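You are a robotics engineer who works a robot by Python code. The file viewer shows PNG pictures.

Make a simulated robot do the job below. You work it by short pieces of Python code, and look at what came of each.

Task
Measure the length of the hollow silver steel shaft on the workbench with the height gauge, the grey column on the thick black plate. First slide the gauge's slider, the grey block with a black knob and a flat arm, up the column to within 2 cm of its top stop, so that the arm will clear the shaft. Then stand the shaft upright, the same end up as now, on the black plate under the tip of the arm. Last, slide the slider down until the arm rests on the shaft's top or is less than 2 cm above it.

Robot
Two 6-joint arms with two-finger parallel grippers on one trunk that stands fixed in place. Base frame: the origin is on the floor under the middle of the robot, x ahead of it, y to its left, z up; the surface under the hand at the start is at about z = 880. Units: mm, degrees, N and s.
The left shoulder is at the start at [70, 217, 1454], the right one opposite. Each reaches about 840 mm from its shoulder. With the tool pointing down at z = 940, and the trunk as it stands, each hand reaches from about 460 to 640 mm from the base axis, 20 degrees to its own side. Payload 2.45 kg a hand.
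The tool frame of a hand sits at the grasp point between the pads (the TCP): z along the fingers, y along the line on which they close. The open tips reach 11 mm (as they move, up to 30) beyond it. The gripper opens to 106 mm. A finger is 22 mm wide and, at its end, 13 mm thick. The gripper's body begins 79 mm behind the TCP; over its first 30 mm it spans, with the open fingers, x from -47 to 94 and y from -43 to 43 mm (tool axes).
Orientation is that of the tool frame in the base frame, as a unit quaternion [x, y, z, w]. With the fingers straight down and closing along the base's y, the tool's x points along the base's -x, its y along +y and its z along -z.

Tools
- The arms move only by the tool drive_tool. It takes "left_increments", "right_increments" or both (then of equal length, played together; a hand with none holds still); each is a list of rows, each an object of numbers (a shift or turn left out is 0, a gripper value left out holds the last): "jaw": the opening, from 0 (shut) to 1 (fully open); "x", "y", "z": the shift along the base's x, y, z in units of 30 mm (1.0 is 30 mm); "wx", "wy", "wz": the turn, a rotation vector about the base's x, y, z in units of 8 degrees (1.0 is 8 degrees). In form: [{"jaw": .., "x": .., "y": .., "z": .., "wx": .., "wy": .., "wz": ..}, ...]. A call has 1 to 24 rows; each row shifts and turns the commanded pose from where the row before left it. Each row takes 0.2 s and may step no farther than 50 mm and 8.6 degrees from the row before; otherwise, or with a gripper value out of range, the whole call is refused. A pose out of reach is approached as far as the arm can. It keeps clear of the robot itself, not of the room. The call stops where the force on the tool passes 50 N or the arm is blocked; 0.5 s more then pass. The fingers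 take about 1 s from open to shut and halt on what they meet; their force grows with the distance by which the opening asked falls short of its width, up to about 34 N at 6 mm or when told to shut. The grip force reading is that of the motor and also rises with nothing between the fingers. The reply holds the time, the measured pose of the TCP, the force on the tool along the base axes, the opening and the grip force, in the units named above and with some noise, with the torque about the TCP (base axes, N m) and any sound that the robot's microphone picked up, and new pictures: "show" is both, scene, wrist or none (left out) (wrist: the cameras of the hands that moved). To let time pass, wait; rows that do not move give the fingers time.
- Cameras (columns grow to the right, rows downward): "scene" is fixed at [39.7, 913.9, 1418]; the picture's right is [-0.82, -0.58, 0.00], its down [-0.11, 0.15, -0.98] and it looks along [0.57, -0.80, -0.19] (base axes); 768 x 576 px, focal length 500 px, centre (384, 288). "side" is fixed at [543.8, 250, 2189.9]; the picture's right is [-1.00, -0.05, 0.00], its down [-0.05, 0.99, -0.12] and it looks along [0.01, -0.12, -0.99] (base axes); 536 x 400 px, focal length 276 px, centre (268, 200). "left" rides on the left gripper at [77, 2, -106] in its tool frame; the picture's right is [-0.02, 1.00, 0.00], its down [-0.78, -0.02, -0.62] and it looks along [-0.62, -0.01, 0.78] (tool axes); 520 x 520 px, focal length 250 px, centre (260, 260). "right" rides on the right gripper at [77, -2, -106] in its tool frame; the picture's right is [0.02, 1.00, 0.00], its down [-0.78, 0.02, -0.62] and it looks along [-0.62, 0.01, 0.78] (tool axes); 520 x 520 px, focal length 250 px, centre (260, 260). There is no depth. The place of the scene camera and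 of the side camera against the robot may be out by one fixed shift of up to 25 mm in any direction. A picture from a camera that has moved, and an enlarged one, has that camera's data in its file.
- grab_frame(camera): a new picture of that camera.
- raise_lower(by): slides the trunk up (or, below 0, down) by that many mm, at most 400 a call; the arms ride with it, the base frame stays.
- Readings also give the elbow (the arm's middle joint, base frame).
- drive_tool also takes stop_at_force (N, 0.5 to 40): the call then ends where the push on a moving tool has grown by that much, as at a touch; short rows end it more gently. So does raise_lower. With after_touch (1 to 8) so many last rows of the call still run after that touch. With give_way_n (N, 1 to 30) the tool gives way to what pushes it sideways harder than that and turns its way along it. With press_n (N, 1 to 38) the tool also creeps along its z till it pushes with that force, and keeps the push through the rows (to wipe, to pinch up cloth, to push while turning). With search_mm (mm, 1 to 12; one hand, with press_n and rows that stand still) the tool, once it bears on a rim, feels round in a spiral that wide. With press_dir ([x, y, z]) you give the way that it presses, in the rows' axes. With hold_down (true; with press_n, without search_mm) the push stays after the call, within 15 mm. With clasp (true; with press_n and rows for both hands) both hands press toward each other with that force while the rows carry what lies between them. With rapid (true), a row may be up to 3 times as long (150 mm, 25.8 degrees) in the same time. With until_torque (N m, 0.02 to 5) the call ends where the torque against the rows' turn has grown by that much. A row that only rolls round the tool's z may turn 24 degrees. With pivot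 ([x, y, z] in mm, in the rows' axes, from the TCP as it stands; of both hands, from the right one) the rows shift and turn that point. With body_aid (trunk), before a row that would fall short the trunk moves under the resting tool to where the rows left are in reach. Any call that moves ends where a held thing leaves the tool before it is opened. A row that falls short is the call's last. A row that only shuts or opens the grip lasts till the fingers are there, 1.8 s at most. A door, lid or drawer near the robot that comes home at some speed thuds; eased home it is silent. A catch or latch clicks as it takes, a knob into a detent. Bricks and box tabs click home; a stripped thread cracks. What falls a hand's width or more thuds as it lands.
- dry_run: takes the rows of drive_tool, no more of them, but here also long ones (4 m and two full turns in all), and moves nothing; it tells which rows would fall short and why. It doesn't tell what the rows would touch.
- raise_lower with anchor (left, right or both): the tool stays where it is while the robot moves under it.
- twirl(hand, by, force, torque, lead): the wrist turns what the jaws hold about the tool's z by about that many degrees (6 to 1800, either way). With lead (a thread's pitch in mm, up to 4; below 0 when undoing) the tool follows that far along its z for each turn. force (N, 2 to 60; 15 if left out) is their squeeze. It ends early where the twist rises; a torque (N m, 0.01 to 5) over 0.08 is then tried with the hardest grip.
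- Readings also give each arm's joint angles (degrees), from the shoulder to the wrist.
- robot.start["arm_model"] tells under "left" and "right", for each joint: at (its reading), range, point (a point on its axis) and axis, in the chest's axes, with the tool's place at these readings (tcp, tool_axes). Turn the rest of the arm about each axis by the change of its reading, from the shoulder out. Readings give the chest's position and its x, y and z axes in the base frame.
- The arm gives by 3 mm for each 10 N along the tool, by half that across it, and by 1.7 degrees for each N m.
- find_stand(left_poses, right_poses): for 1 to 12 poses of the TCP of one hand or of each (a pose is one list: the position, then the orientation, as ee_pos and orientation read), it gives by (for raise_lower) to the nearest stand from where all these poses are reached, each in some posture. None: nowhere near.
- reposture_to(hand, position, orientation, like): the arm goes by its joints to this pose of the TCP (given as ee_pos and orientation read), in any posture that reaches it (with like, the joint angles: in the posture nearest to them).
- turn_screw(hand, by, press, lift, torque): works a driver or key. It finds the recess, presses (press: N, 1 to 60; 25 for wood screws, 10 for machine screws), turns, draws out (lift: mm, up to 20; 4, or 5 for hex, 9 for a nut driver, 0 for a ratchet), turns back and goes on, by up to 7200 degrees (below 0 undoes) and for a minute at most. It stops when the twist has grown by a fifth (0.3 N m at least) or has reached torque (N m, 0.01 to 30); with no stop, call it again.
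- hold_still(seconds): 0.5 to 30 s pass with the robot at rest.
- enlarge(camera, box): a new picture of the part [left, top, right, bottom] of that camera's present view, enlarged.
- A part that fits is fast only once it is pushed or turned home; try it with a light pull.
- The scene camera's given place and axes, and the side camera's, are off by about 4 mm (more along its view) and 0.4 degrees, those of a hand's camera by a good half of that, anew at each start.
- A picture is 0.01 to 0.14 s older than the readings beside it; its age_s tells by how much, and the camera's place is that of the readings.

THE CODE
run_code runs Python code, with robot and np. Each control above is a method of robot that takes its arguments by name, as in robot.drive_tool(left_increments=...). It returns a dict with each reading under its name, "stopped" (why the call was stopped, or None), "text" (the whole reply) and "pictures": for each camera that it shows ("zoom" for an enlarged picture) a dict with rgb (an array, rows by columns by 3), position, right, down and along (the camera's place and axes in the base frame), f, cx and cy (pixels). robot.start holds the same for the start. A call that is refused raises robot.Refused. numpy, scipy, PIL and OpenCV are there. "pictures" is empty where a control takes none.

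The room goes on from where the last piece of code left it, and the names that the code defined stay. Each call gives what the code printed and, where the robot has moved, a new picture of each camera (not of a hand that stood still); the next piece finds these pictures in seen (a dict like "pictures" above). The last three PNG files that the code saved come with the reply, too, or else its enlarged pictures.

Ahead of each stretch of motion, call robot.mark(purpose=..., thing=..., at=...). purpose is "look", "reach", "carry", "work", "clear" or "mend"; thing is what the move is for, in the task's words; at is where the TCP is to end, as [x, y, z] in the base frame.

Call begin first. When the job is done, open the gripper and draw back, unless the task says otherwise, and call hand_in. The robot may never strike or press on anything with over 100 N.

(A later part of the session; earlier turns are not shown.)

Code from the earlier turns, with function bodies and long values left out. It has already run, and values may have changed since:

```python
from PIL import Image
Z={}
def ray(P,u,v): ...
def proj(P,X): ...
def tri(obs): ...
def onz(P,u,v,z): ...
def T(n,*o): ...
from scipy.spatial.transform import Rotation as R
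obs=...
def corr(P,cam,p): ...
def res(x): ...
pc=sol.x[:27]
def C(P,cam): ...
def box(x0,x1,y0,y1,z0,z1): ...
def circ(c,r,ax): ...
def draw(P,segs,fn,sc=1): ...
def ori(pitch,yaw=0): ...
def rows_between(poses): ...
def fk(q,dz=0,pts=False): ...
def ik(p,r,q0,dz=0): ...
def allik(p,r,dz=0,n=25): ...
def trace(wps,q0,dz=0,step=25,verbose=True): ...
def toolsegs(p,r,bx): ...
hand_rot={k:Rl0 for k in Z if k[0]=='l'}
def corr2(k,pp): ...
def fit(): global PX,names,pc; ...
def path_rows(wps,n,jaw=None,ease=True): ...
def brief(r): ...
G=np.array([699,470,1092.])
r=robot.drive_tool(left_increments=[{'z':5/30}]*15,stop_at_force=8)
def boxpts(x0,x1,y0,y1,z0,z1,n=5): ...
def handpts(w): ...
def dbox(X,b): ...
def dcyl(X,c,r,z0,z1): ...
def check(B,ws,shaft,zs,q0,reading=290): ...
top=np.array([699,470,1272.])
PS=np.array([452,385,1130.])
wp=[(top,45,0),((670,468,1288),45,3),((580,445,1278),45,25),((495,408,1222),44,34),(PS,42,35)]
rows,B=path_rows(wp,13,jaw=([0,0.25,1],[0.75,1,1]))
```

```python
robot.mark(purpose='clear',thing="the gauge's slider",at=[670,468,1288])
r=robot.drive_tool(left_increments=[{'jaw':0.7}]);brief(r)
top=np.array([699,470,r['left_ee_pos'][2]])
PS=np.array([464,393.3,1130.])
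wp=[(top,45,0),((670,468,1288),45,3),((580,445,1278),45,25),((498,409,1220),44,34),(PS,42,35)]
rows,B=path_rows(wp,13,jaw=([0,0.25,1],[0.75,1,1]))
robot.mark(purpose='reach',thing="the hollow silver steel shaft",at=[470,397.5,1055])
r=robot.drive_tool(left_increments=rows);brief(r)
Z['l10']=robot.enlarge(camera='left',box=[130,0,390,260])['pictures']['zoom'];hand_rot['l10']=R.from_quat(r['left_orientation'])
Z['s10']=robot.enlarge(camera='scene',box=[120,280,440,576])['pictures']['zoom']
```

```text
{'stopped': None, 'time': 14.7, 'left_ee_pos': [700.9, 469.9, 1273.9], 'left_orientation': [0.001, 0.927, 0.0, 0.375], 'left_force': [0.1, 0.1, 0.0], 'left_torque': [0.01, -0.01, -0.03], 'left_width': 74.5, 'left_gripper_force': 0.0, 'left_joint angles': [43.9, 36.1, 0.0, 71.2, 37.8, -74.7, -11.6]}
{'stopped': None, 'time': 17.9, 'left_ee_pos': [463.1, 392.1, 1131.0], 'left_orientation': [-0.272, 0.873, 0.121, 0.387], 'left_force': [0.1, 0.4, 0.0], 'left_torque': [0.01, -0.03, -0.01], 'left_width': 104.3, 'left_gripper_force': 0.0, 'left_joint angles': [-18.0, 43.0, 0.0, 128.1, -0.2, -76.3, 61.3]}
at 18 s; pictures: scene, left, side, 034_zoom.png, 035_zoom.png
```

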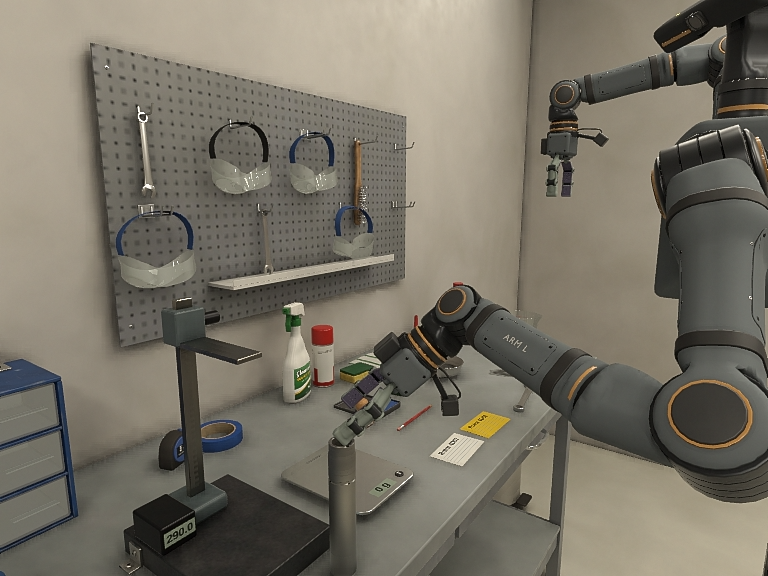

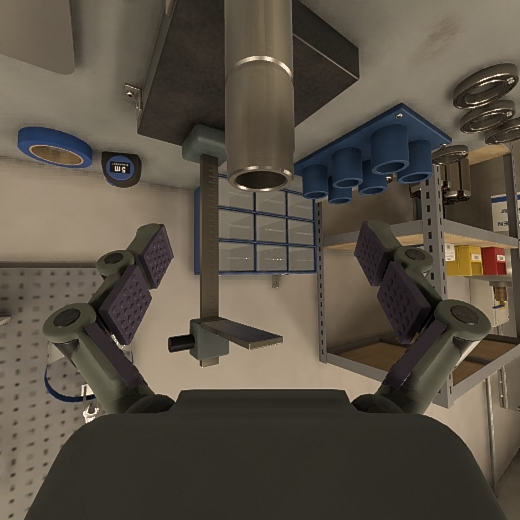

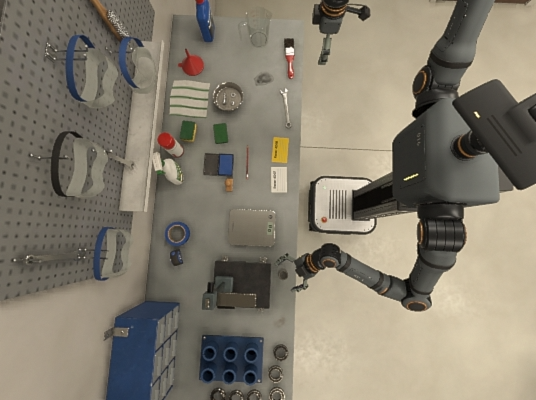

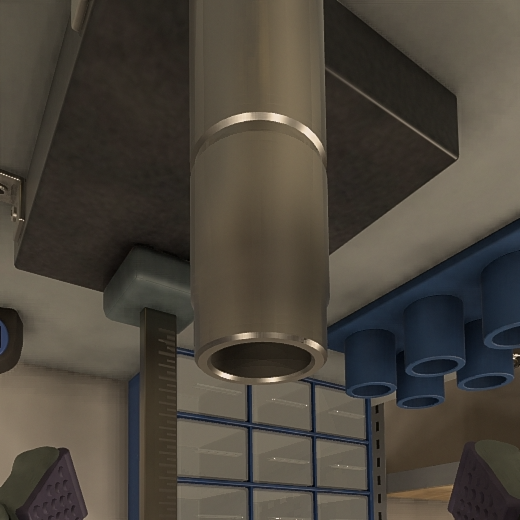

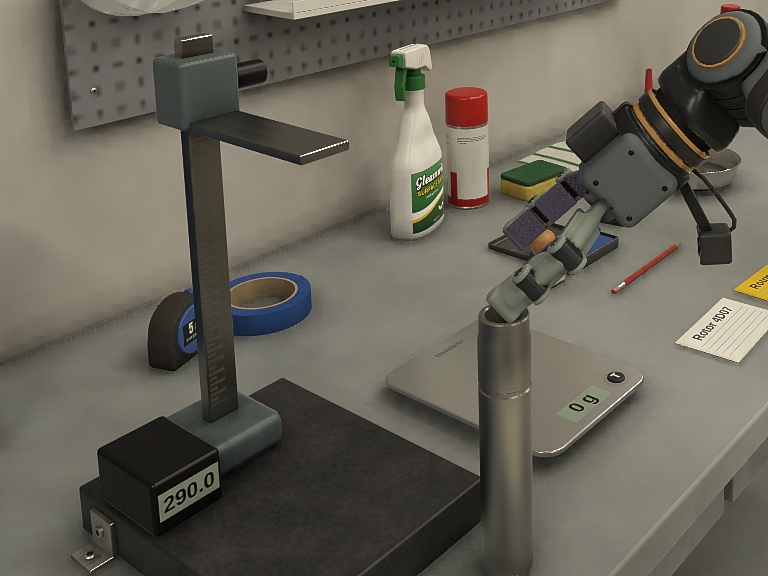

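```python
obs['shaft_top'].append(('l10',261,358))
obs['pl_f+y'].append(('l10',458,158))
obs['pl_b-y'].append(('l10',16,268))
Z['l11']=robot.enlarge(camera='left',box=[160,290,300,390])['pictures']['zoom'];hand_rot['l11']=hand_rot['l10']
fit()
c=PX['shaft_top']
segs=circ(c,19,2)+circ(c-[0,0,60],20.5,2)+circ(c-[0,0,210],20.5,2)
draw(corr2('l10',pc),segs,'o1.png',2)
p=np.array(r['left_ee_pos']);rr=R.from_quat(r['left_orientation'])
draw(corr2('s10',pc),segs+toolsegs(p,rr,box(-47,40,-43,43,-109,-79)+box(-60,-30,-25,25,-135,-95))+box(571,706,448,492,1210,1218.5),'o2.png')
Image.fromarray(Z['l11']['rgb']).save('o3.png')
```

```text
[[ 1.28 -0.48  0.06 -0.33 -0.21 -0.14]
 [-1.47  0.14  0.46 -0.24  0.02 -0.31]
 [ 0.14  0.01 -0.24 -0.43 -0.07 -0.1 ]
 [ 0.09  0.04 -0.11 -0.04  0.04 -0.27]] [-3.2 -8.4 19.1] 22.163160315684788
T [530.5 155.4 899.8] [[0.3, 0.2], [-0.8, -0.2], [-0.0, 0.2], [-0.6, 0.2]]
pen_tip [ 658.5 -199.3  883.4] [[-0.1, 0.2], [0.2, 0.1], [0.0, 0.0], [0.4, 0.0]]
tip+y [ 572.4  491.7 1038.3] [[0.3, 0.1], [-0.1, 0.1], [-0.5, 0.8]]
tip-y [ 572.3  448.8 1038. ] [[0.1, -0.0], [0.3, 0.0], [-0.1, -0.2]]
col+y [ 722.2  482.8 1279.3] [[0.3, 0.5], [-0.6, 0.4], [-0.1, 1.6]]
col-y [ 721.6  456.1 1279.3] [[-1.1, 0.0], [-0.6, 0.2], [1.3, -0.4]]
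sl_tf+y [ 708.4  493.8 1083.9] [[-0.9, -0.9], [-0.6, -1.5], [-0.0, -0.2]]
sl_tf-y [ 708.3  445.4 1084.2] [[-0.1, 0.7], [0.2, -0.3], [-0.2, 0.3]]
sl_tb+y [ 743.2  494.8 1084.8] [[-0.2, -0.1], [-0.2, -0.3]]
root+y [ 705.1  491.2 1038.5] [[-0.2, -0.2], [0.2, -0.3], [-0.1, -0.1]]
root-y [ 705.9  448.1 1037.9] [[0.4, -0.1], [0.6, 1.0], [-0.0, -0.2]]
shaft_top [ 471.   397.2 1089.3] [[-0.0, 0.0], [-0.9, 0.2], [-0.6, 0.3], [0.1, -0.0]]
pl_f+y [519.1 569.  919.3] [[-0.2, -1.7], [-1.0, 0.5], [-0.2, 0.2]]
pl_b-y [776.6 372.2 917.8] [[2.6, -1.3], [2.5, 1.4], [0.0, 0.5], [-0.7, 0.2], [0.9, -0.8]]
knob [ 725.5  409.8 1060.8] [[-0.8, 0.5], [-0.2, -0.6], [1.3, -3.2], [0.1, 0.4]]
colroot+y [ 721.7  483.3 1085.9] [[0.3, 0.3], [0.6, 1.0], [-0.8, 0.9]]
colroot-y [ 721.2  456.1 1085.6] [[0.4, -0.5], [0.3, -0.8], [-0.5, 0.7]]
at 18 s; pictures: o1.png, o2.png, o3.png
```

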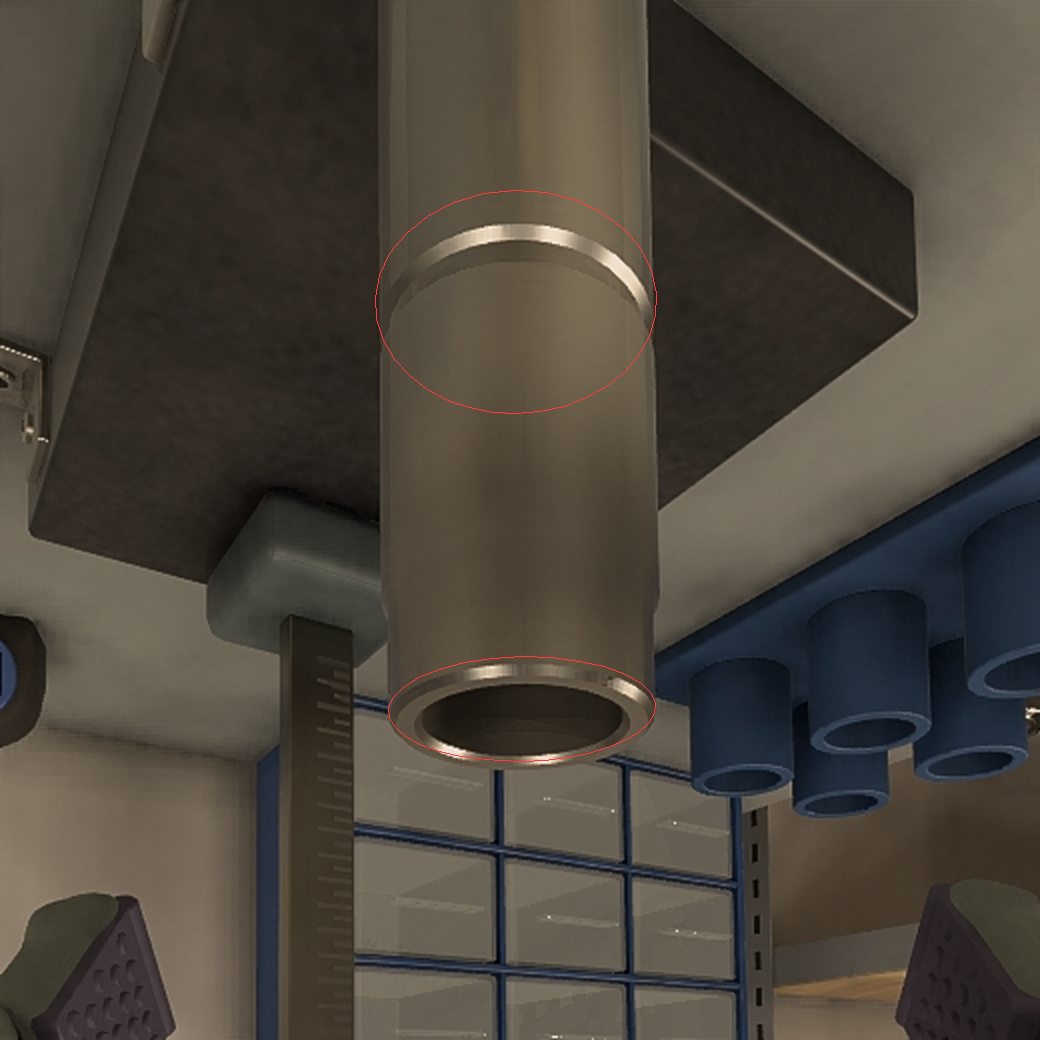

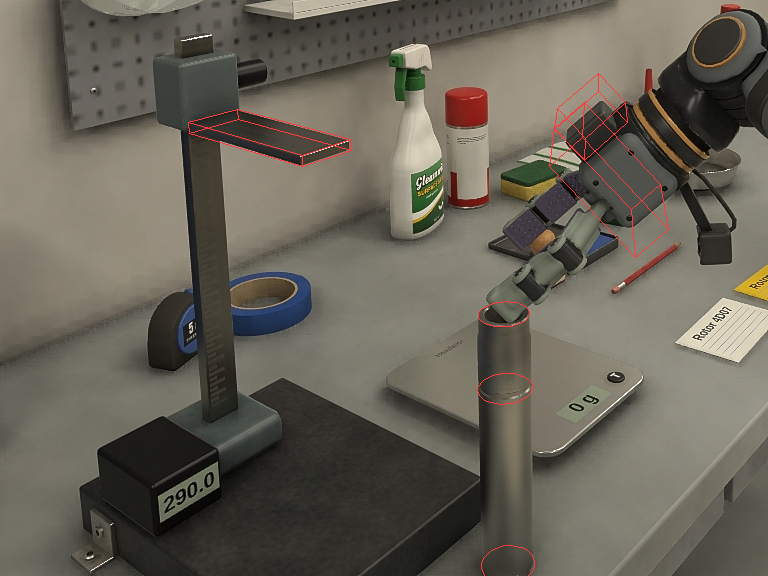

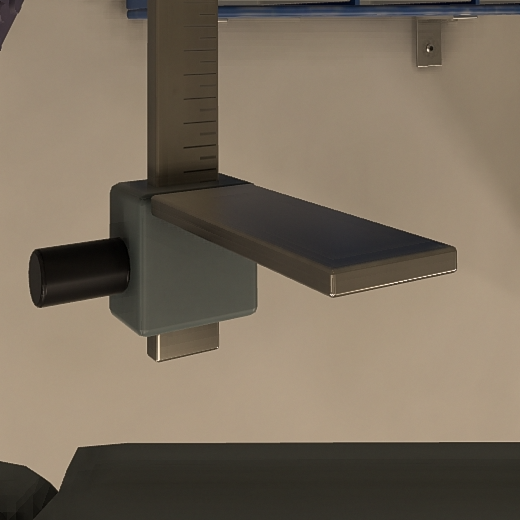

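```python
GS=np.array([464.6,393.3,1024.])
robot.mark(purpose='reach',thing="the hollow silver steel shaft",at=[464,392.3,1024])
rows,B=path_rows([(PS,42,35),(GS,42,35)],7,jaw=([0,0.3,0.9,1],[1,1,0.62,0.62]))
rows.append({'jaw':0.0})
r=robot.drive_tool(left_increments=rows);brief(r)
Z['s12']=robot.enlarge(camera='scene',box=[260,400,480,576])['pictures']['zoom']
```

```text
{'stopped': None, 'time': 20.8, 'left_ee_pos': [464.9, 393.3, 1024.1], 'left_orientation': [-0.274, 0.872, 0.121, 0.387], 'left_force': [1.4, -0.2, 0.1], 'left_torque': [-0.04, -0.06, -0.05], 'left_width': 39.3, 'left_gripper_force': 32.9, 'left_joint angles': [-18.9, 24.6, 0.0, 112.2, -13.7, -58.9, 54.2]}
at 21 s; pictures: scene, left, side, 039_zoom.png
```

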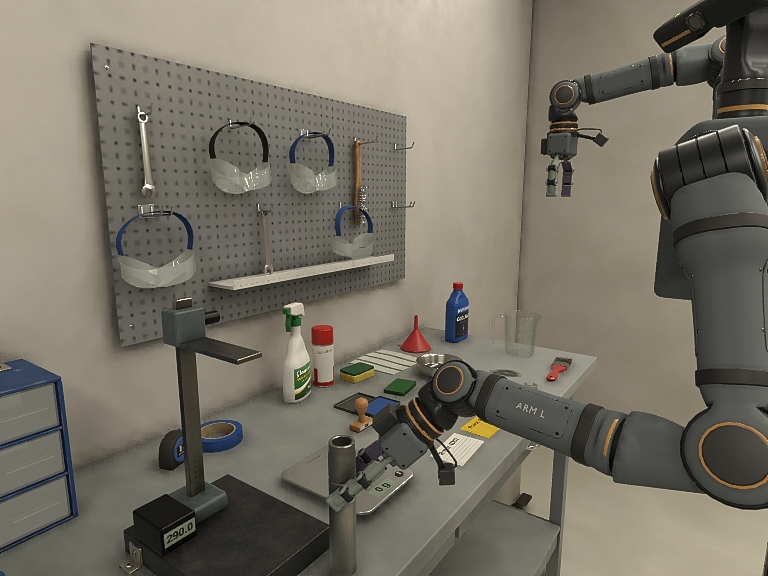

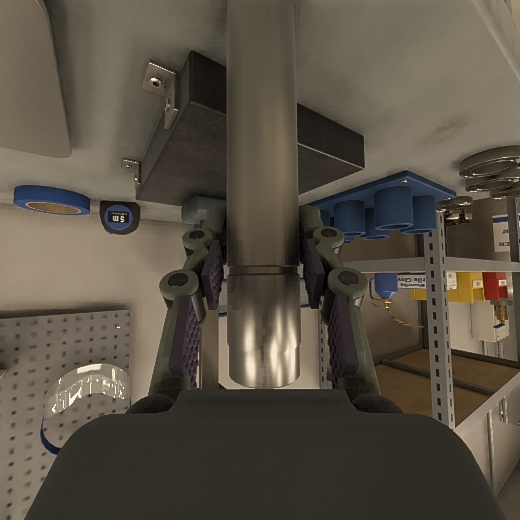

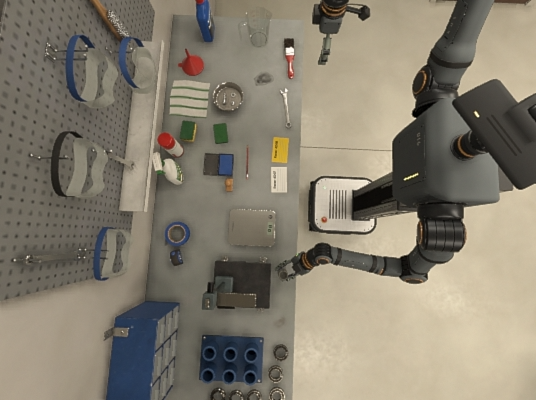

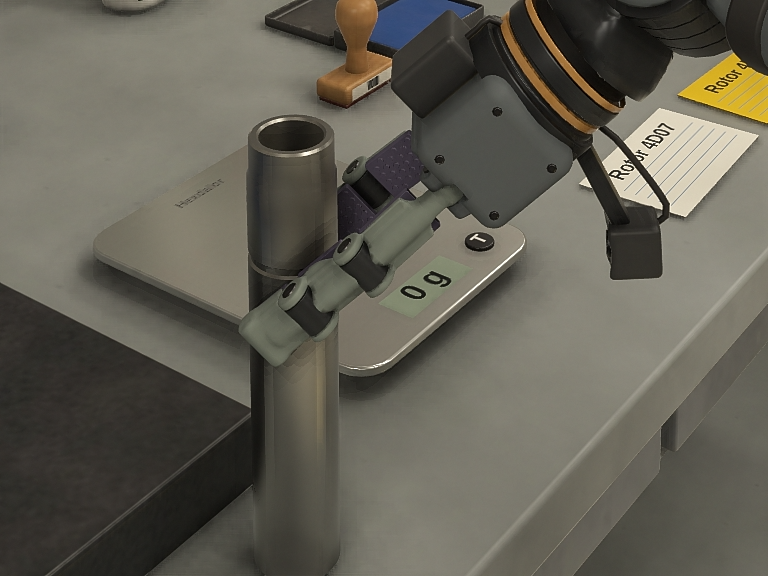

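```python
PL=np.array([580.8,466.2,1024+40+12.])
wp=[(GS,42,35),(GS+[1,1,35],42,35),(GS+[14,9,60],42,35),(GS+[60,38,64],42,35),(PL+[-12,-8,7],42,35),(PL,42,35)]
rows,B=path_rows(wp,14)
d=robot.dry_run(left_increments=rows)['text'];print(d)
if 'every row' in d:
    robot.mark(purpose='carry',thing="the hollow silver steel shaft",at=[581,466,1064])
    r=robot.drive_tool(left_increments=rows);brief(r)
    Z['s13']=robot.enlarge(camera='scene',box=[120,310,360,576])['pictures']['zoom']
    Z['l13']=robot.grab_frame(camera='left')['pictures']['left'];hand_rot['l13']=R.from_quat(r['left_orientation'])
```

```text
every row is in reach
{'stopped': None, 'time': 24.9, 'left_ee_pos': [581.6, 466.3, 1075.7], 'left_orientation': [-0.276, 0.872, 0.121, 0.386], 'left_force': [-0.1, 0.3, -10.5], 'left_torque': [0.0, 0.08, 0.0], 'left_width': 39.3, 'left_gripper_force': 32.8, 'left_joint angles': [5.1, 30.7, 0.0, 93.8, 0.3, -60.7, 43.1]}
at 25 s; pictures: scene, left, side, 043_zoom.png
```

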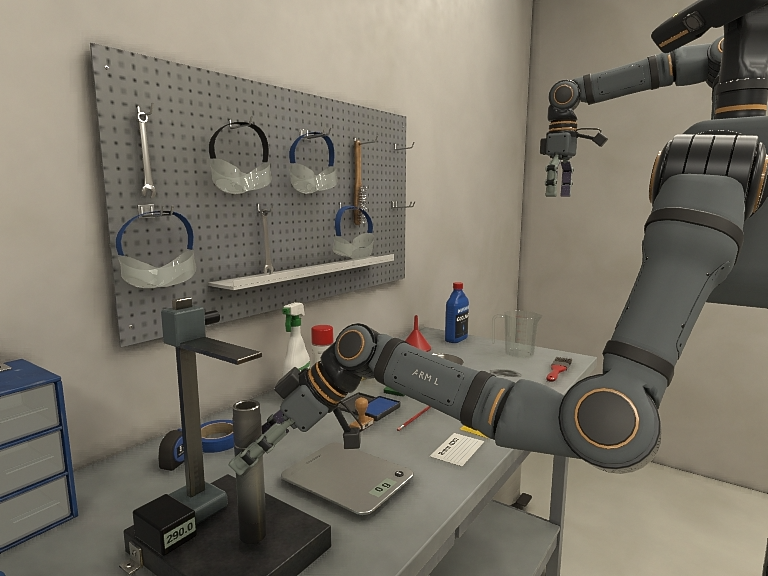

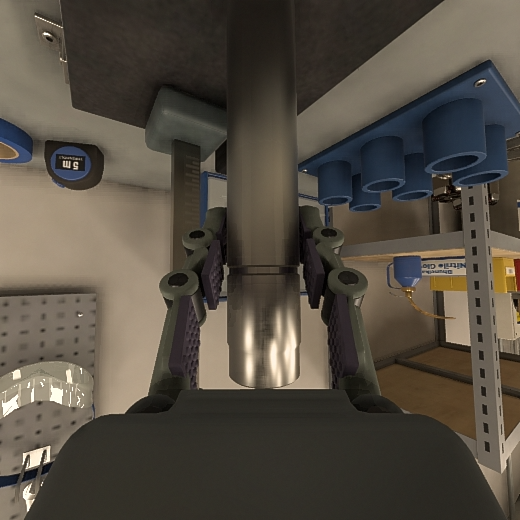

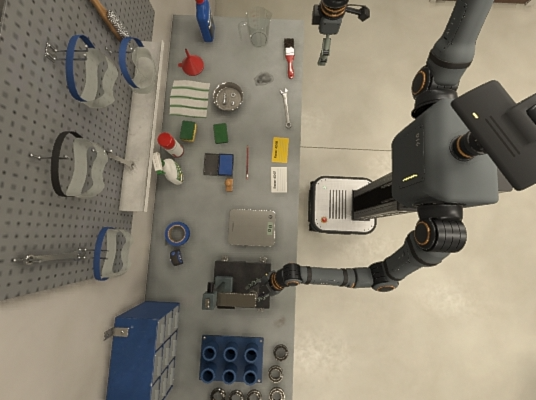

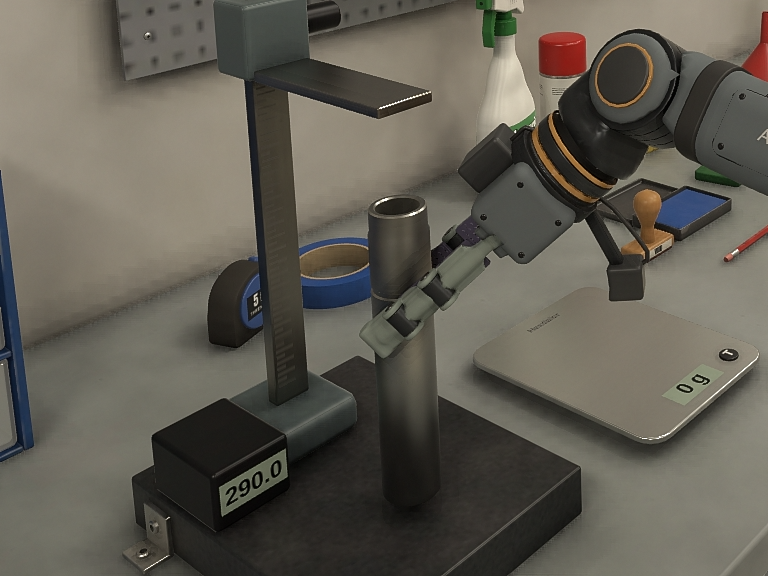

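```python
r=robot.drive_tool(left_increments=[{'z':-4/30},{'z':-3/30}]+[{'z':-1.5/30}]*8,stop_at_force=8);print(r['text'])
Z['s14']=robot.enlarge(camera='scene',box=[120,310,360,576])['pictures']['zoom']
c=np.array([587.5,470.2,1129.5])
draw(corr2('s14',pc),circ(c,19,2)+circ(c-[0,0,209.5],20,2)+box(571,706,448,492,1210,1218.5),'o1.png')
```

```text
time: 27.3
left_ee_pos: [581.0, 465.8, 1064.4]
left_orientation: [-0.274, 0.871, 0.122, 0.388]
left_force: [0.2, 0.5, -2.9]
left_torque: [0.05, -0.1, -0.03]
left_width: 39.3
left_gripper_force: 32.6
left_joint angles: [4.8, 29.5, 0.0, 92.2, -1.3, -58.6, 43.2]
left_elbow: [120.0, 363.3, 1199.9]
right_ee_pos: [403.4, -335.2, 1444.5]
right_orientation: [-0.001, 1.0, 0.0, -0.001]
right_force: [-1.1, -0.3, -0.1]
right_torque: [-0.01, -0.04, 0.04]
right_width: 105.8
right_gripper_force: 0.1
right_joint angles: [4.6, 146.3, 0.0, 109.5, 145.6, -78.3, 10.9]
right_elbow: [80.2, -381.9, 1703.3]
left joints allow a turn about the tool's z of: [210.0, -130.0]
trunk travel left (down, up): [-928.0, 12.0]
chest position: [5.3, 1.4, 1455.2]
chest axes: [[1.0, 0.0, -0.0032], [0.0, 1.0, -0.001], [0.0032, 0.001, 1.0]]
stopped in row 10 (left hand): the force on the tool changed by as much as was asked; the commanded pose now lies on the row's line, as far along as the tool got
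at 27 s; pictures: scene, left, side, o1.png
```

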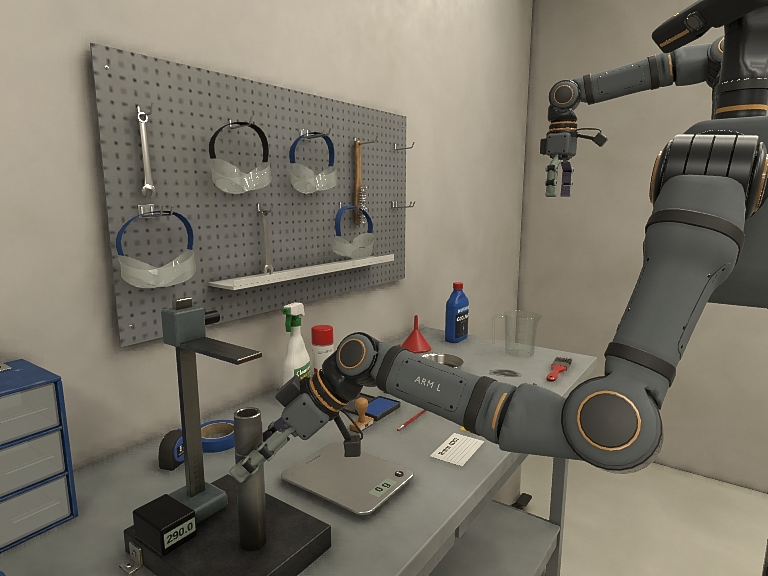

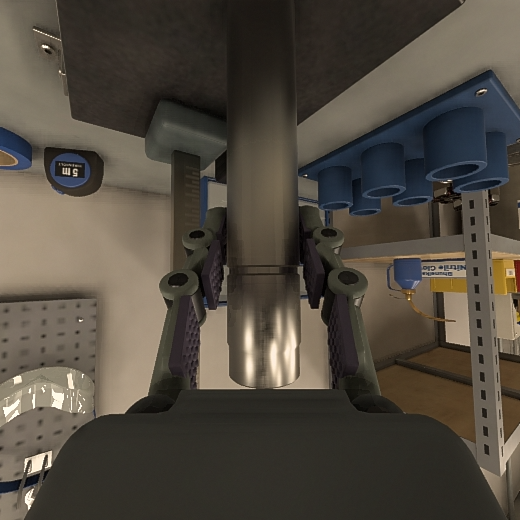

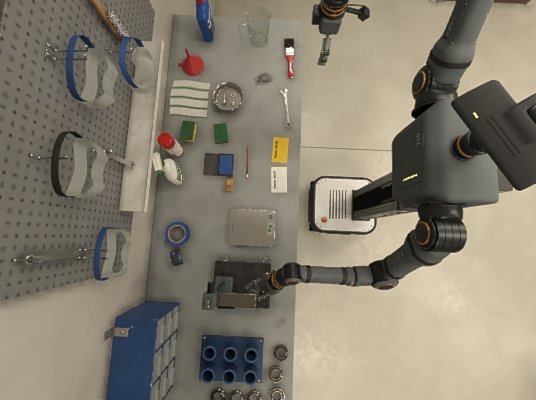

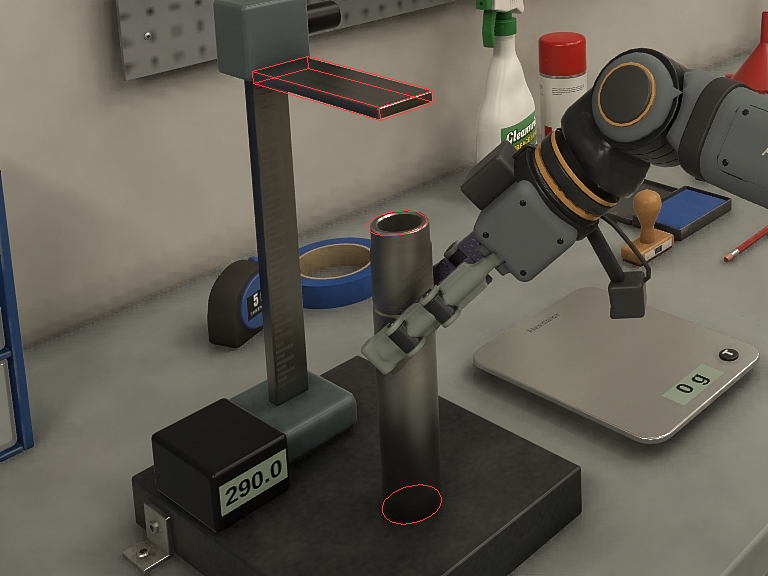

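```python
P0=np.array([580.8,466.2,1064.])
TP=np.array([699.5,470,1272.5])
PT2=np.array([675,470,1292.])
wp=[(P0,42,35),((552,446,1098),42,35),((531,434,1160),43,35),((533,436,1225),44,32),((575,450,1272),45,22),((635,466,1290),45,6),(PT2,45,0)]
n=16
jw=([0,0.15,0.8,1],[0.9,1,1,0.75])
rows,B=path_rows(wp,n,jaw=jw)
check(B,np.interp(np.linspace(0,1,n+1),jw[0],np.array(jw[1])*106),np.array([587.3,470]),(920,1130),r['left_joint angles'])
print(max(np.linalg.norm([w['x'],w['y'],w['z']])*30 for w in rows),max(np.linalg.norm([w['wx'],w['wy'],w['wz']])*8 for w in rows))
print(robot.dry_run(left_increments=rows)['text'])
```

```text
[ 581.  466. 1064.   42.   35.] 95 arm 37 slider 138 knob 153 shaftF 12 shaftB 26 [  6.  29.   0.  91.  -1. -58.  43.] 0.0
[ 573.  460. 1072.   42.   35.] 99 arm 39 slider 144 knob 158 shaftF 20 shaftB 39 [  4.  30.   0.  94.  -1. -60.  44.] 0.0
[ 562.  453. 1083.   42.   35.] 104 arm 47 slider 152 knob 165 shaftF 32 shaftB 56 [  2.  31.   0.  99.  -1. -63.  45.] 0.0
[ 551.  445. 1100.   42.   35.] 106 arm 51 slider 154 knob 169 shaftF 39 shaftB 77 [ -0.  33.   0. 104.   0. -66.  47.] 0.0
[ 540.  439. 1123.   42.   35.] 106 arm 58 slider 152 knob 164 shaftF 46 shaftB 101 [ -2.  36.   0. 109.   3. -71.  49.] 0.0
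[ 532.  434. 1151.   43.   35.] 106 arm 62 slider 146 knob 157 shaftF 56 shaftB 127 [ -2.  41.   0. 114.   7. -76.  51.] 0.0
[ 531.  434. 1182.   43.   35.] 106 arm 56 slider 138 knob 146 shaftF 73 shaftB 149 [  0.  46.   0. 117.  12. -80.  52.] 0.0
[ 532.  435. 1215.   44.   33.] 106 arm 49 slider 136 knob 137 shaftF 94 shaftB 170 [  2.  52.   0. 119.  19. -81.  53.] 0.0
[ 538.  438. 1240.   44.   30.] 106 arm 51 slider 132 knob 131 shaftF 110 shaftB 184 [  5.  57.   0. 118.  26. -81.  52.] 0.0
[ 558.  445. 1261.   45.   26.] 106 arm 45 slider 116 knob 117 shaftF 121 shaftB 188 [ 11.  57.   0. 114.  31. -81.  44.] 0.0
[ 579.  451. 1274.   45.   21.] 106 arm 42 slider 100 knob 103 shaftF 130 shaftB 183 [ 16.  55.   0. 109.  35. -79.  34.] 0.0
[ 599.  457. 1282.   45.   15.] 106 arm 51 slider 86 knob 93 shaftF 138 shaftB 175 [ 20.  53.   0. 104.  38. -77.  25.] 0.0
[ 618.  463. 1287.   45.   10.] 106 arm 58 slider 73 knob 83 shaftF 145 shaftB 168 [ 25.  50.   0.  98.  42. -76.  15.] 0.0
[ 636.  466. 1290.   45.    6.] 104 arm 61 slider 61 knob 72 shaftF 151 shaftB 162 [ 30.  47.   0.  92.  43. -76.   6.] 0.0
[ 652.  468. 1291.   45.    3.] 96 arm 60 slider 46 knob 60 shaftF 155 shaftB 158 [ 34.  44.   0.  86.  43. -76.   0.] 0.0
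[6.650e+02 4.690e+02 1.292e+03 4.500e+01 1.000e+00] 87 arm 58 slider 34 knob 50 shaftF 159 shaftB 155 [ 38.  42.   0.  82.  42. -76.  -5.] 0.0
[ 675.  470. 1292.   45.    0.] 79 arm 55 slider 25 knob 42 shaftF 163 shaftB 153 [ 40.  40.   0.  79.  42. -76.  -8.] 0.0
32.18093595438991 5.592917703835404
every row is in reach
at 27 s; pictures: scene, side
```

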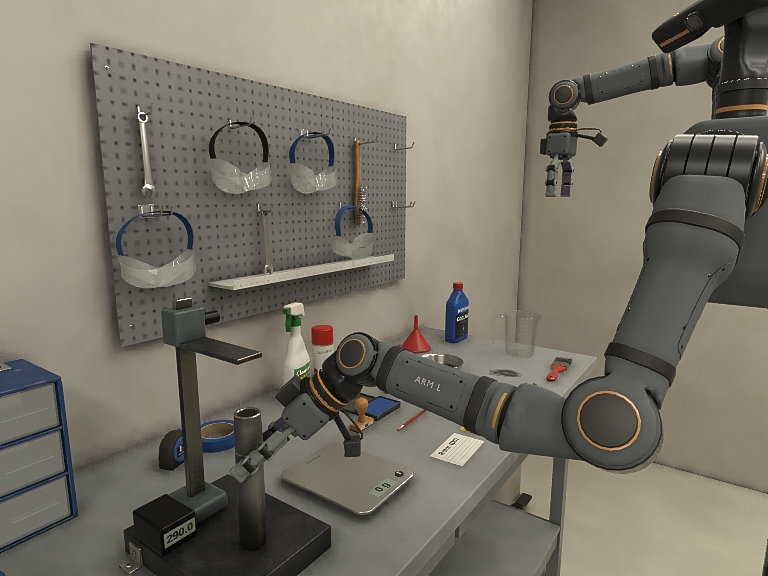

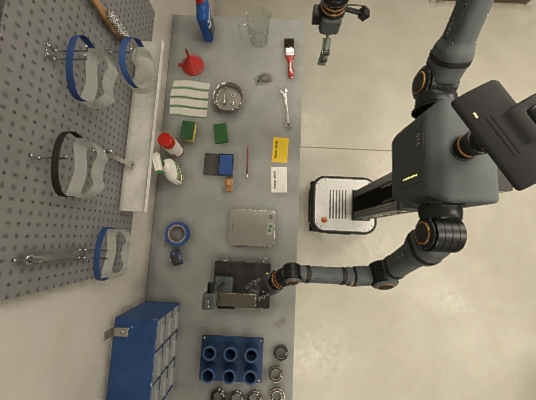

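```python
robot.mark(purpose='clear',thing="the hollow silver steel shaft",at=[552,446,1098])
r=robot.drive_tool(left_increments=[{'jaw':0.8}]);brief(r)
TP=np.array([699,470,1272.])
wp=[(P0,42,35),((553,447,1097),42,35),((535,436,1160),43,35),((537,438,1225),44,31),((577,451,1270),45,20),((632,466,1287),45,5),((675,470,1285),45,0),(TP,45,0)]
rows,B=path_rows(wp,18,jaw=([0,0.15,0.7,0.9,1],[0.85,1,1,0.7,0.7]))
assert 'every row' in robot.dry_run(left_increments=rows)['text']
robot.mark(purpose='reach',thing="the gauge's slider",at=TP.tolist())
r=robot.drive_tool(left_increments=rows);brief(r)
Z['s15']=robot.enlarge(camera='scene',box=[120,260,360,576])['pictures']['zoom']
```

```text
{'stopped': None, 'time': 30.4, 'left_ee_pos': [579.8, 465.1, 1064.2], 'left_orientation': [-0.274, 0.871, 0.122, 0.389], 'left_force': [0.0, 0.9, 0.5], 'left_torque': [-0.02, 0.01, 0.01], 'left_width': 84.6, 'left_gripper_force': 0.1, 'left_joint angles': [4.8, 29.5, 0.0, 91.9, -1.2, -58.3, 43.2]}
{'stopped': None, 'time': 35.4, 'left_ee_pos': [699.2, 470.2, 1271.3], 'left_orientation': [-0.001, 0.924, -0.001, 0.381], 'left_force': [0.0, 0.7, 0.4], 'left_torque': [-0.04, 0.0, 0.0], 'left_width': 74.5, 'left_gripper_force': 0.1, 'left_joint angles': [43.0, 36.5, 0.0, 71.8, 38.4, -73.4, -11.1]}
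at 35 s; pictures: scene, left, side, 054_zoom.png
```

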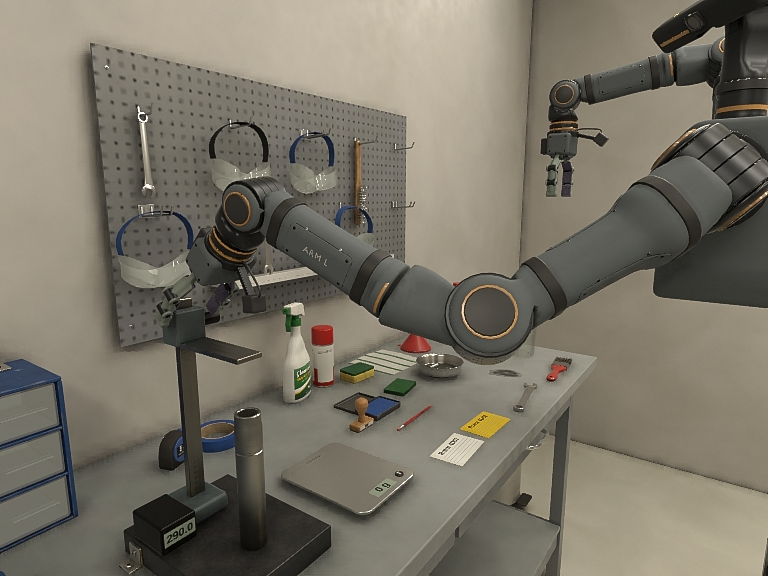

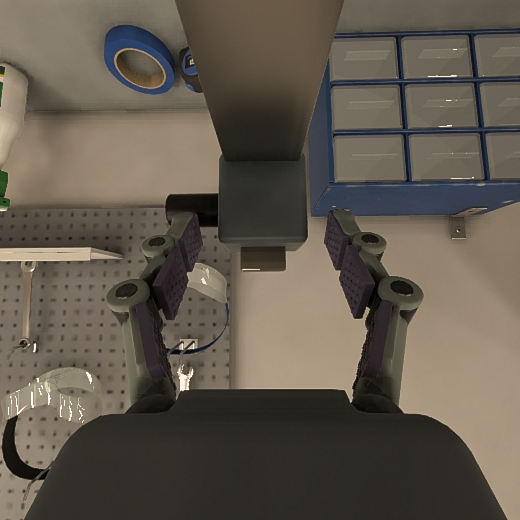

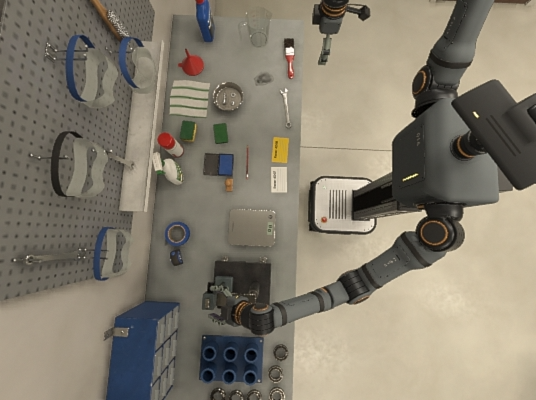

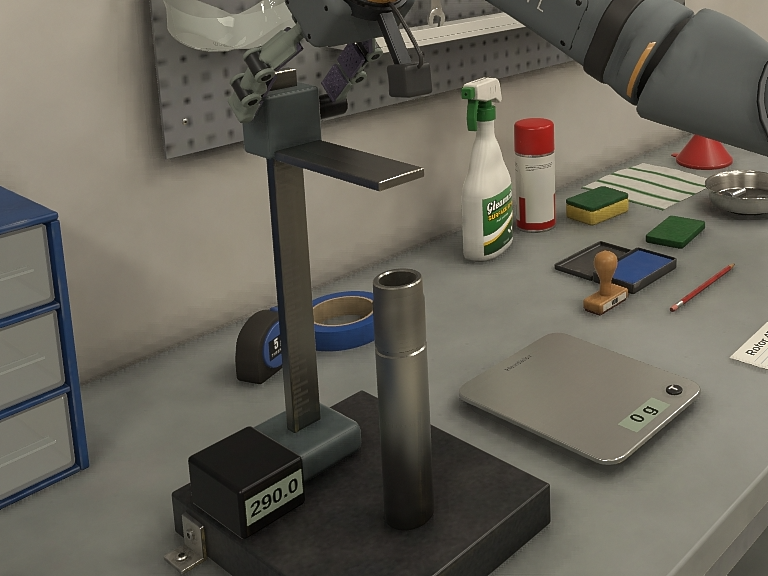

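```python
robot.mark(purpose='work',thing="the gauge's slider",at=[699,470,1191])
rows,B=path_rows([(TP,45,0),(TP-[0,0,70],45,0)],6)
r=robot.drive_tool(left_increments=[{'jaw':0.0}]+rows);brief(r)
Z['s16']=robot.enlarge(camera='scene',box=[120,320,330,576])['pictures']['zoom']
```

```text
{'stopped': None, 'time': 37.9, 'left_ee_pos': [699.6, 470.2, 1201.5], 'left_orientation': [0.0, 0.923, 0.0, 0.385], 'left_force': [0.7, 1.9, 2.2], 'left_torque': [0.06, -0.2, 0.05], 'left_width': 52.1, 'left_gripper_force': 33.8, 'left_joint angles': [36.6, 35.1, 0.0, 69.0, 38.9, -64.3, -13.1]}
at 38 s; pictures: scene, left, side, 057_zoom.png
```

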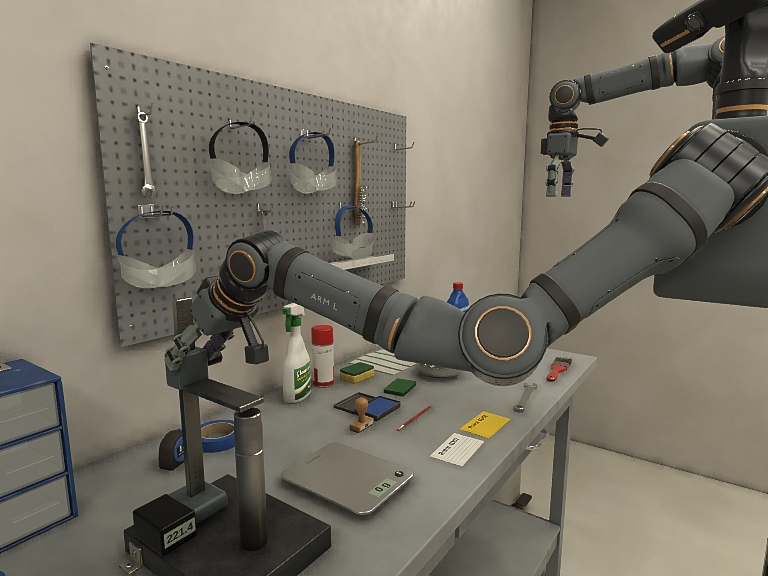

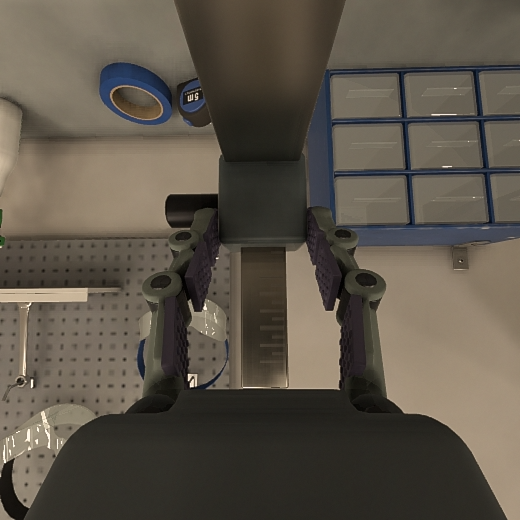

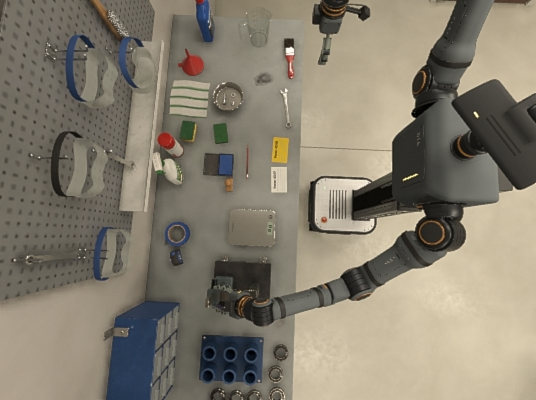

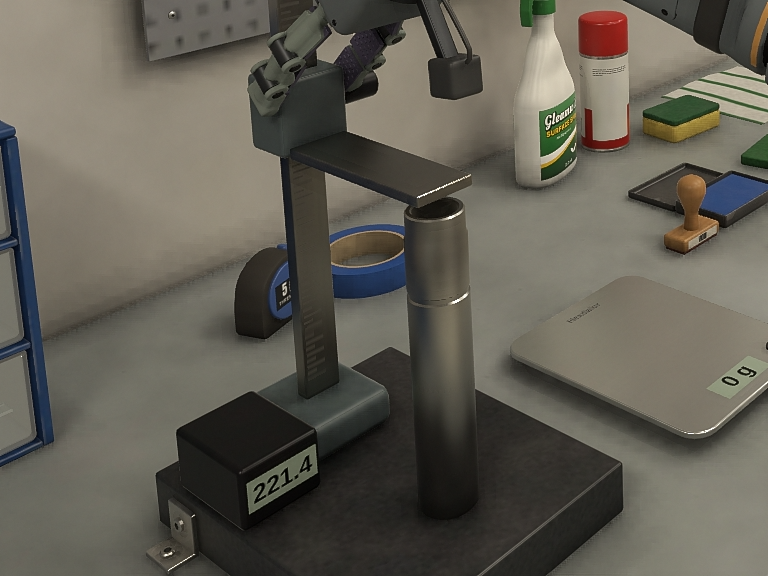

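```python
r=robot.drive_tool(left_increments=[{'z':-3/30}]*2+[{'z':-1.5/30}]*9,stop_at_force=6);print(r['text'])
Z['s17']=robot.enlarge(camera='scene',box=[120,320,330,576])['pictures']['zoom']
```

```text
time: 40.5
left_ee_pos: [699.8, 469.8, 1191.2]
left_orientation: [-0.001, 0.922, 0.001, 0.386]
left_force: [-0.1, -0.7, 1.7]
left_torque: [0.19, 0.25, 0.22]
left_width: 52.1
left_gripper_force: 33.4
left_joint angles: [35.8, 34.7, 0.0, 68.2, 39.0, -62.8, -13.6]
left_elbow: [236.6, 388.6, 1272.2]
right_ee_pos: [401.5, -337.9, 1444.6]
right_orientation: [-0.001, 1.0, 0.001, -0.001]
right_force: [0.4, 0.4, 0.5]
right_torque: [0.01, -0.01, 0.02]
right_width: 105.8
right_gripper_force: 0.0
right_joint angles: [4.6, 146.2, 0.0, 109.5, 145.6, -78.3, 10.9]
right_elbow: [81.1, -382.7, 1702.8]
left joints allow a turn about the tool's z of: [150.0, -180.0]
trunk travel left (down, up): [-928.0, 12.0]
chest position: [4.0, 0.8, 1455.2]
chest axes: [[1.0, 0.0, -0.0026], [0.0, 1.0, -0.0001], [0.0026, 0.0001, 1.0]]
stopped in row 11 (left hand): the force on the tool changed by as much as was asked; the commanded pose now lies on the row's line, as far along as the tool got
at 41 s; pictures: scene, left, side, 060_zoom.png
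```

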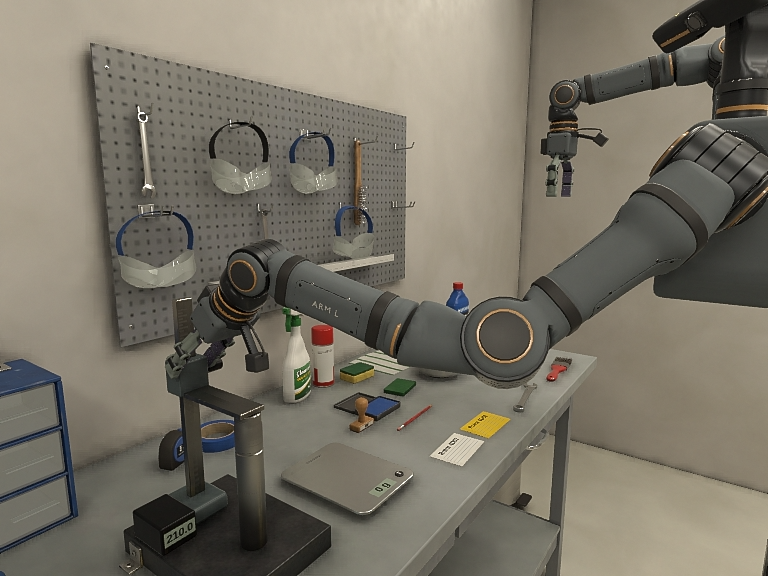

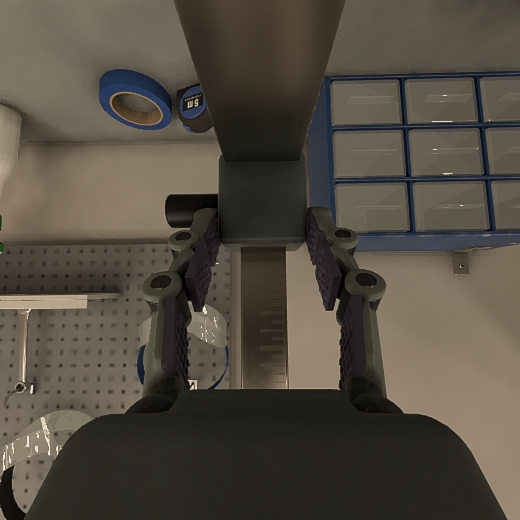

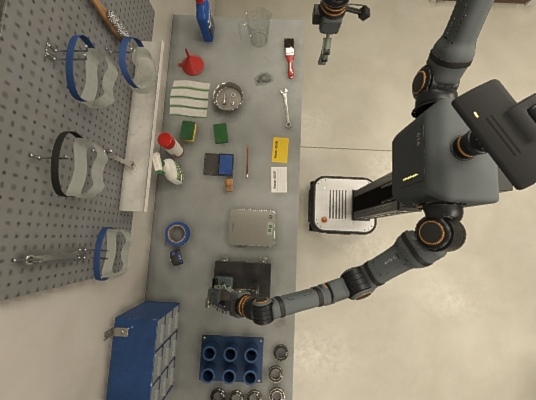

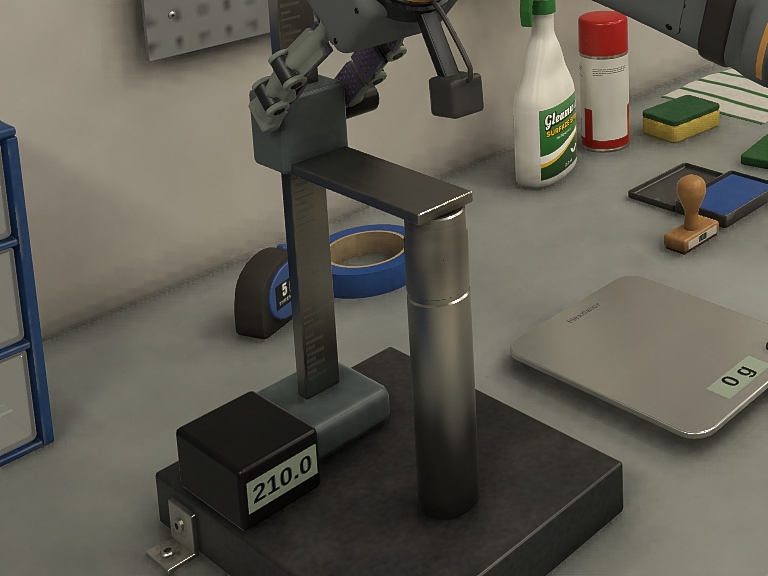

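```python
E0=np.array([699,470,1191.])
E1=np.array([590,445,1300.])
rows,B=path_rows([(E0,45,0),((660,467,1230),45,2),(E1,45,20)],8,jaw=([0,0.3,1],[0.75,1,1]))
d=robot.dry_run(left_increments=rows)['text'];print(d)
assert 'every row' in d
robot.mark(purpose='clear',thing="the gauge's slider",at=E1.tolist())
r=robot.drive_tool(left_increments=[{'jaw':0.7}]+rows);brief(r)
Z['s18']=robot.enlarge(camera='scene',box=[120,320,330,576])['pictures']['zoom']
Z['s19']=robot.enlarge(camera='scene',box=[200,380,300,455])['pictures']['zoom']
```

```text
every row is in reach
{'stopped': None, 'time': 43.4, 'left_ee_pos': [590.6, 446.3, 1298.9], 'left_orientation': [-0.162, 0.909, 0.066, 0.377], 'left_force': [-0.5, -0.4, -0.4], 'left_torque': [0.01, 0.0, -0.02], 'left_width': 105.8, 'left_gripper_force': 0.1, 'left_joint angles': [22.0, 51.4, 0.0, 108.1, 33.9, -84.1, 30.6]}
at 43 s; pictures: scene, left, side, 064_zoom.png, 065_zoom.png
```

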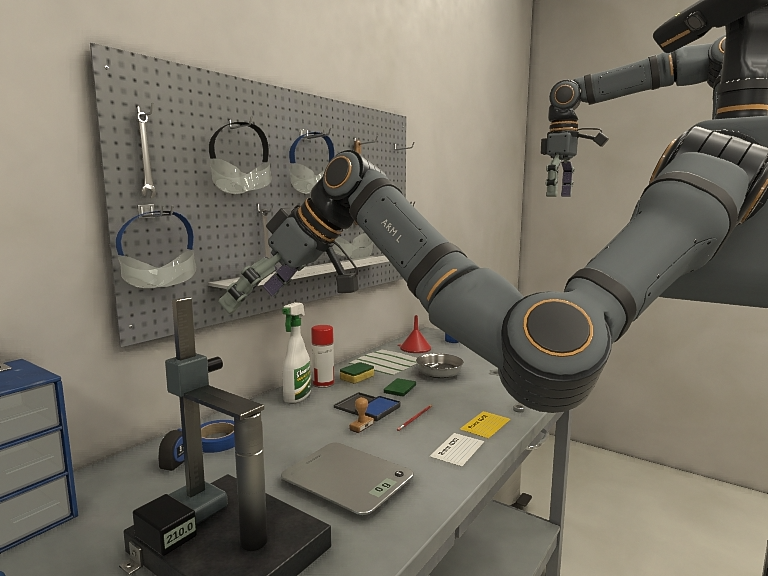

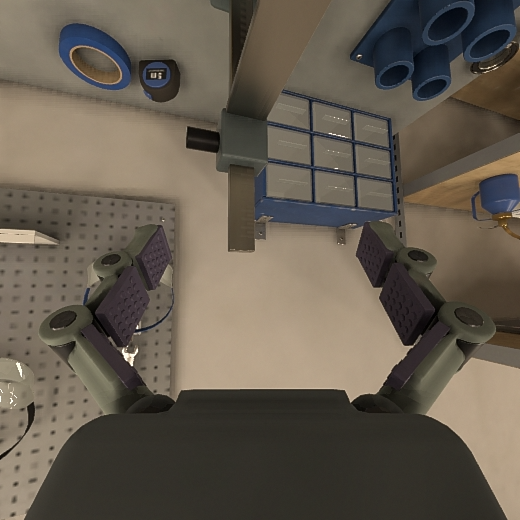

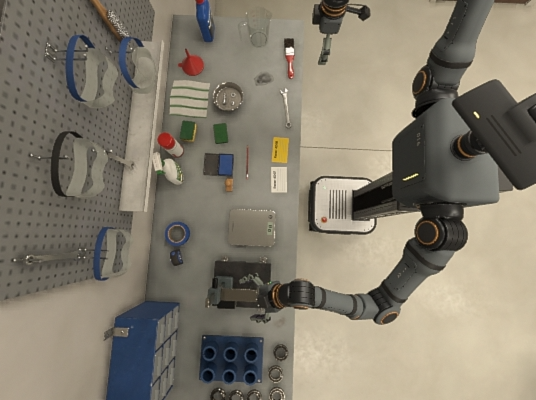

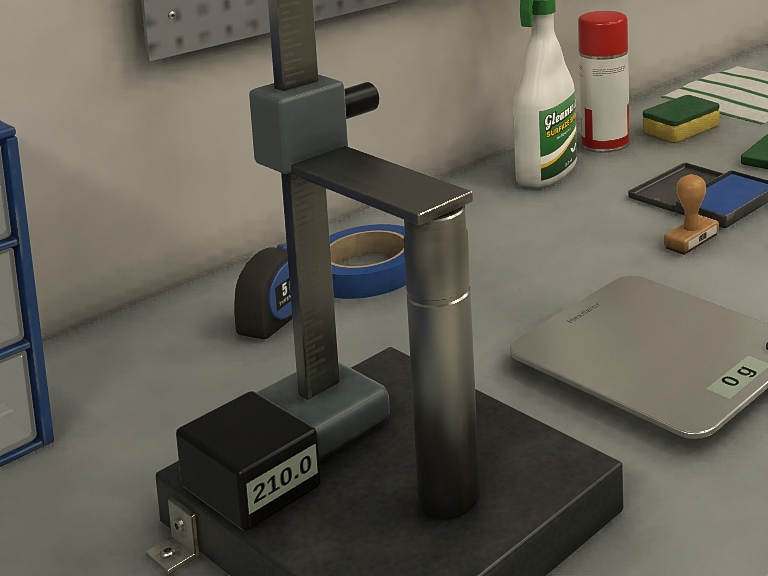

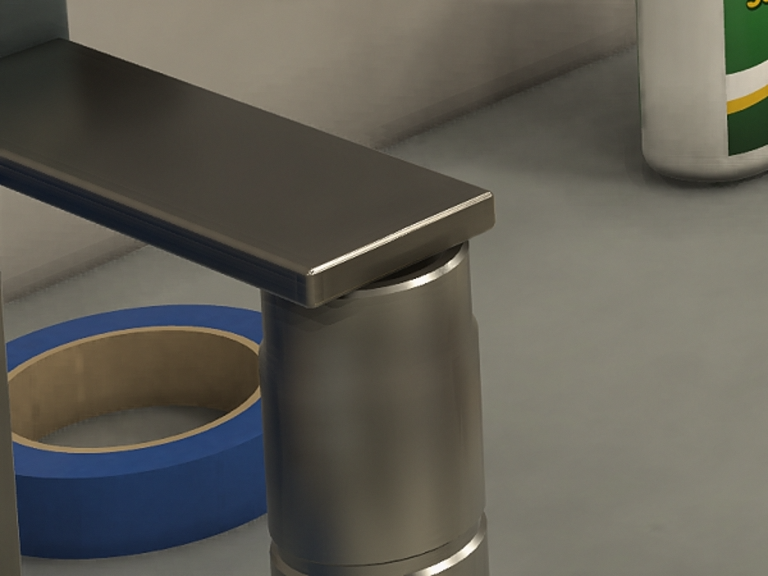

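Request:
hand_in()

```text
Handed in.
```

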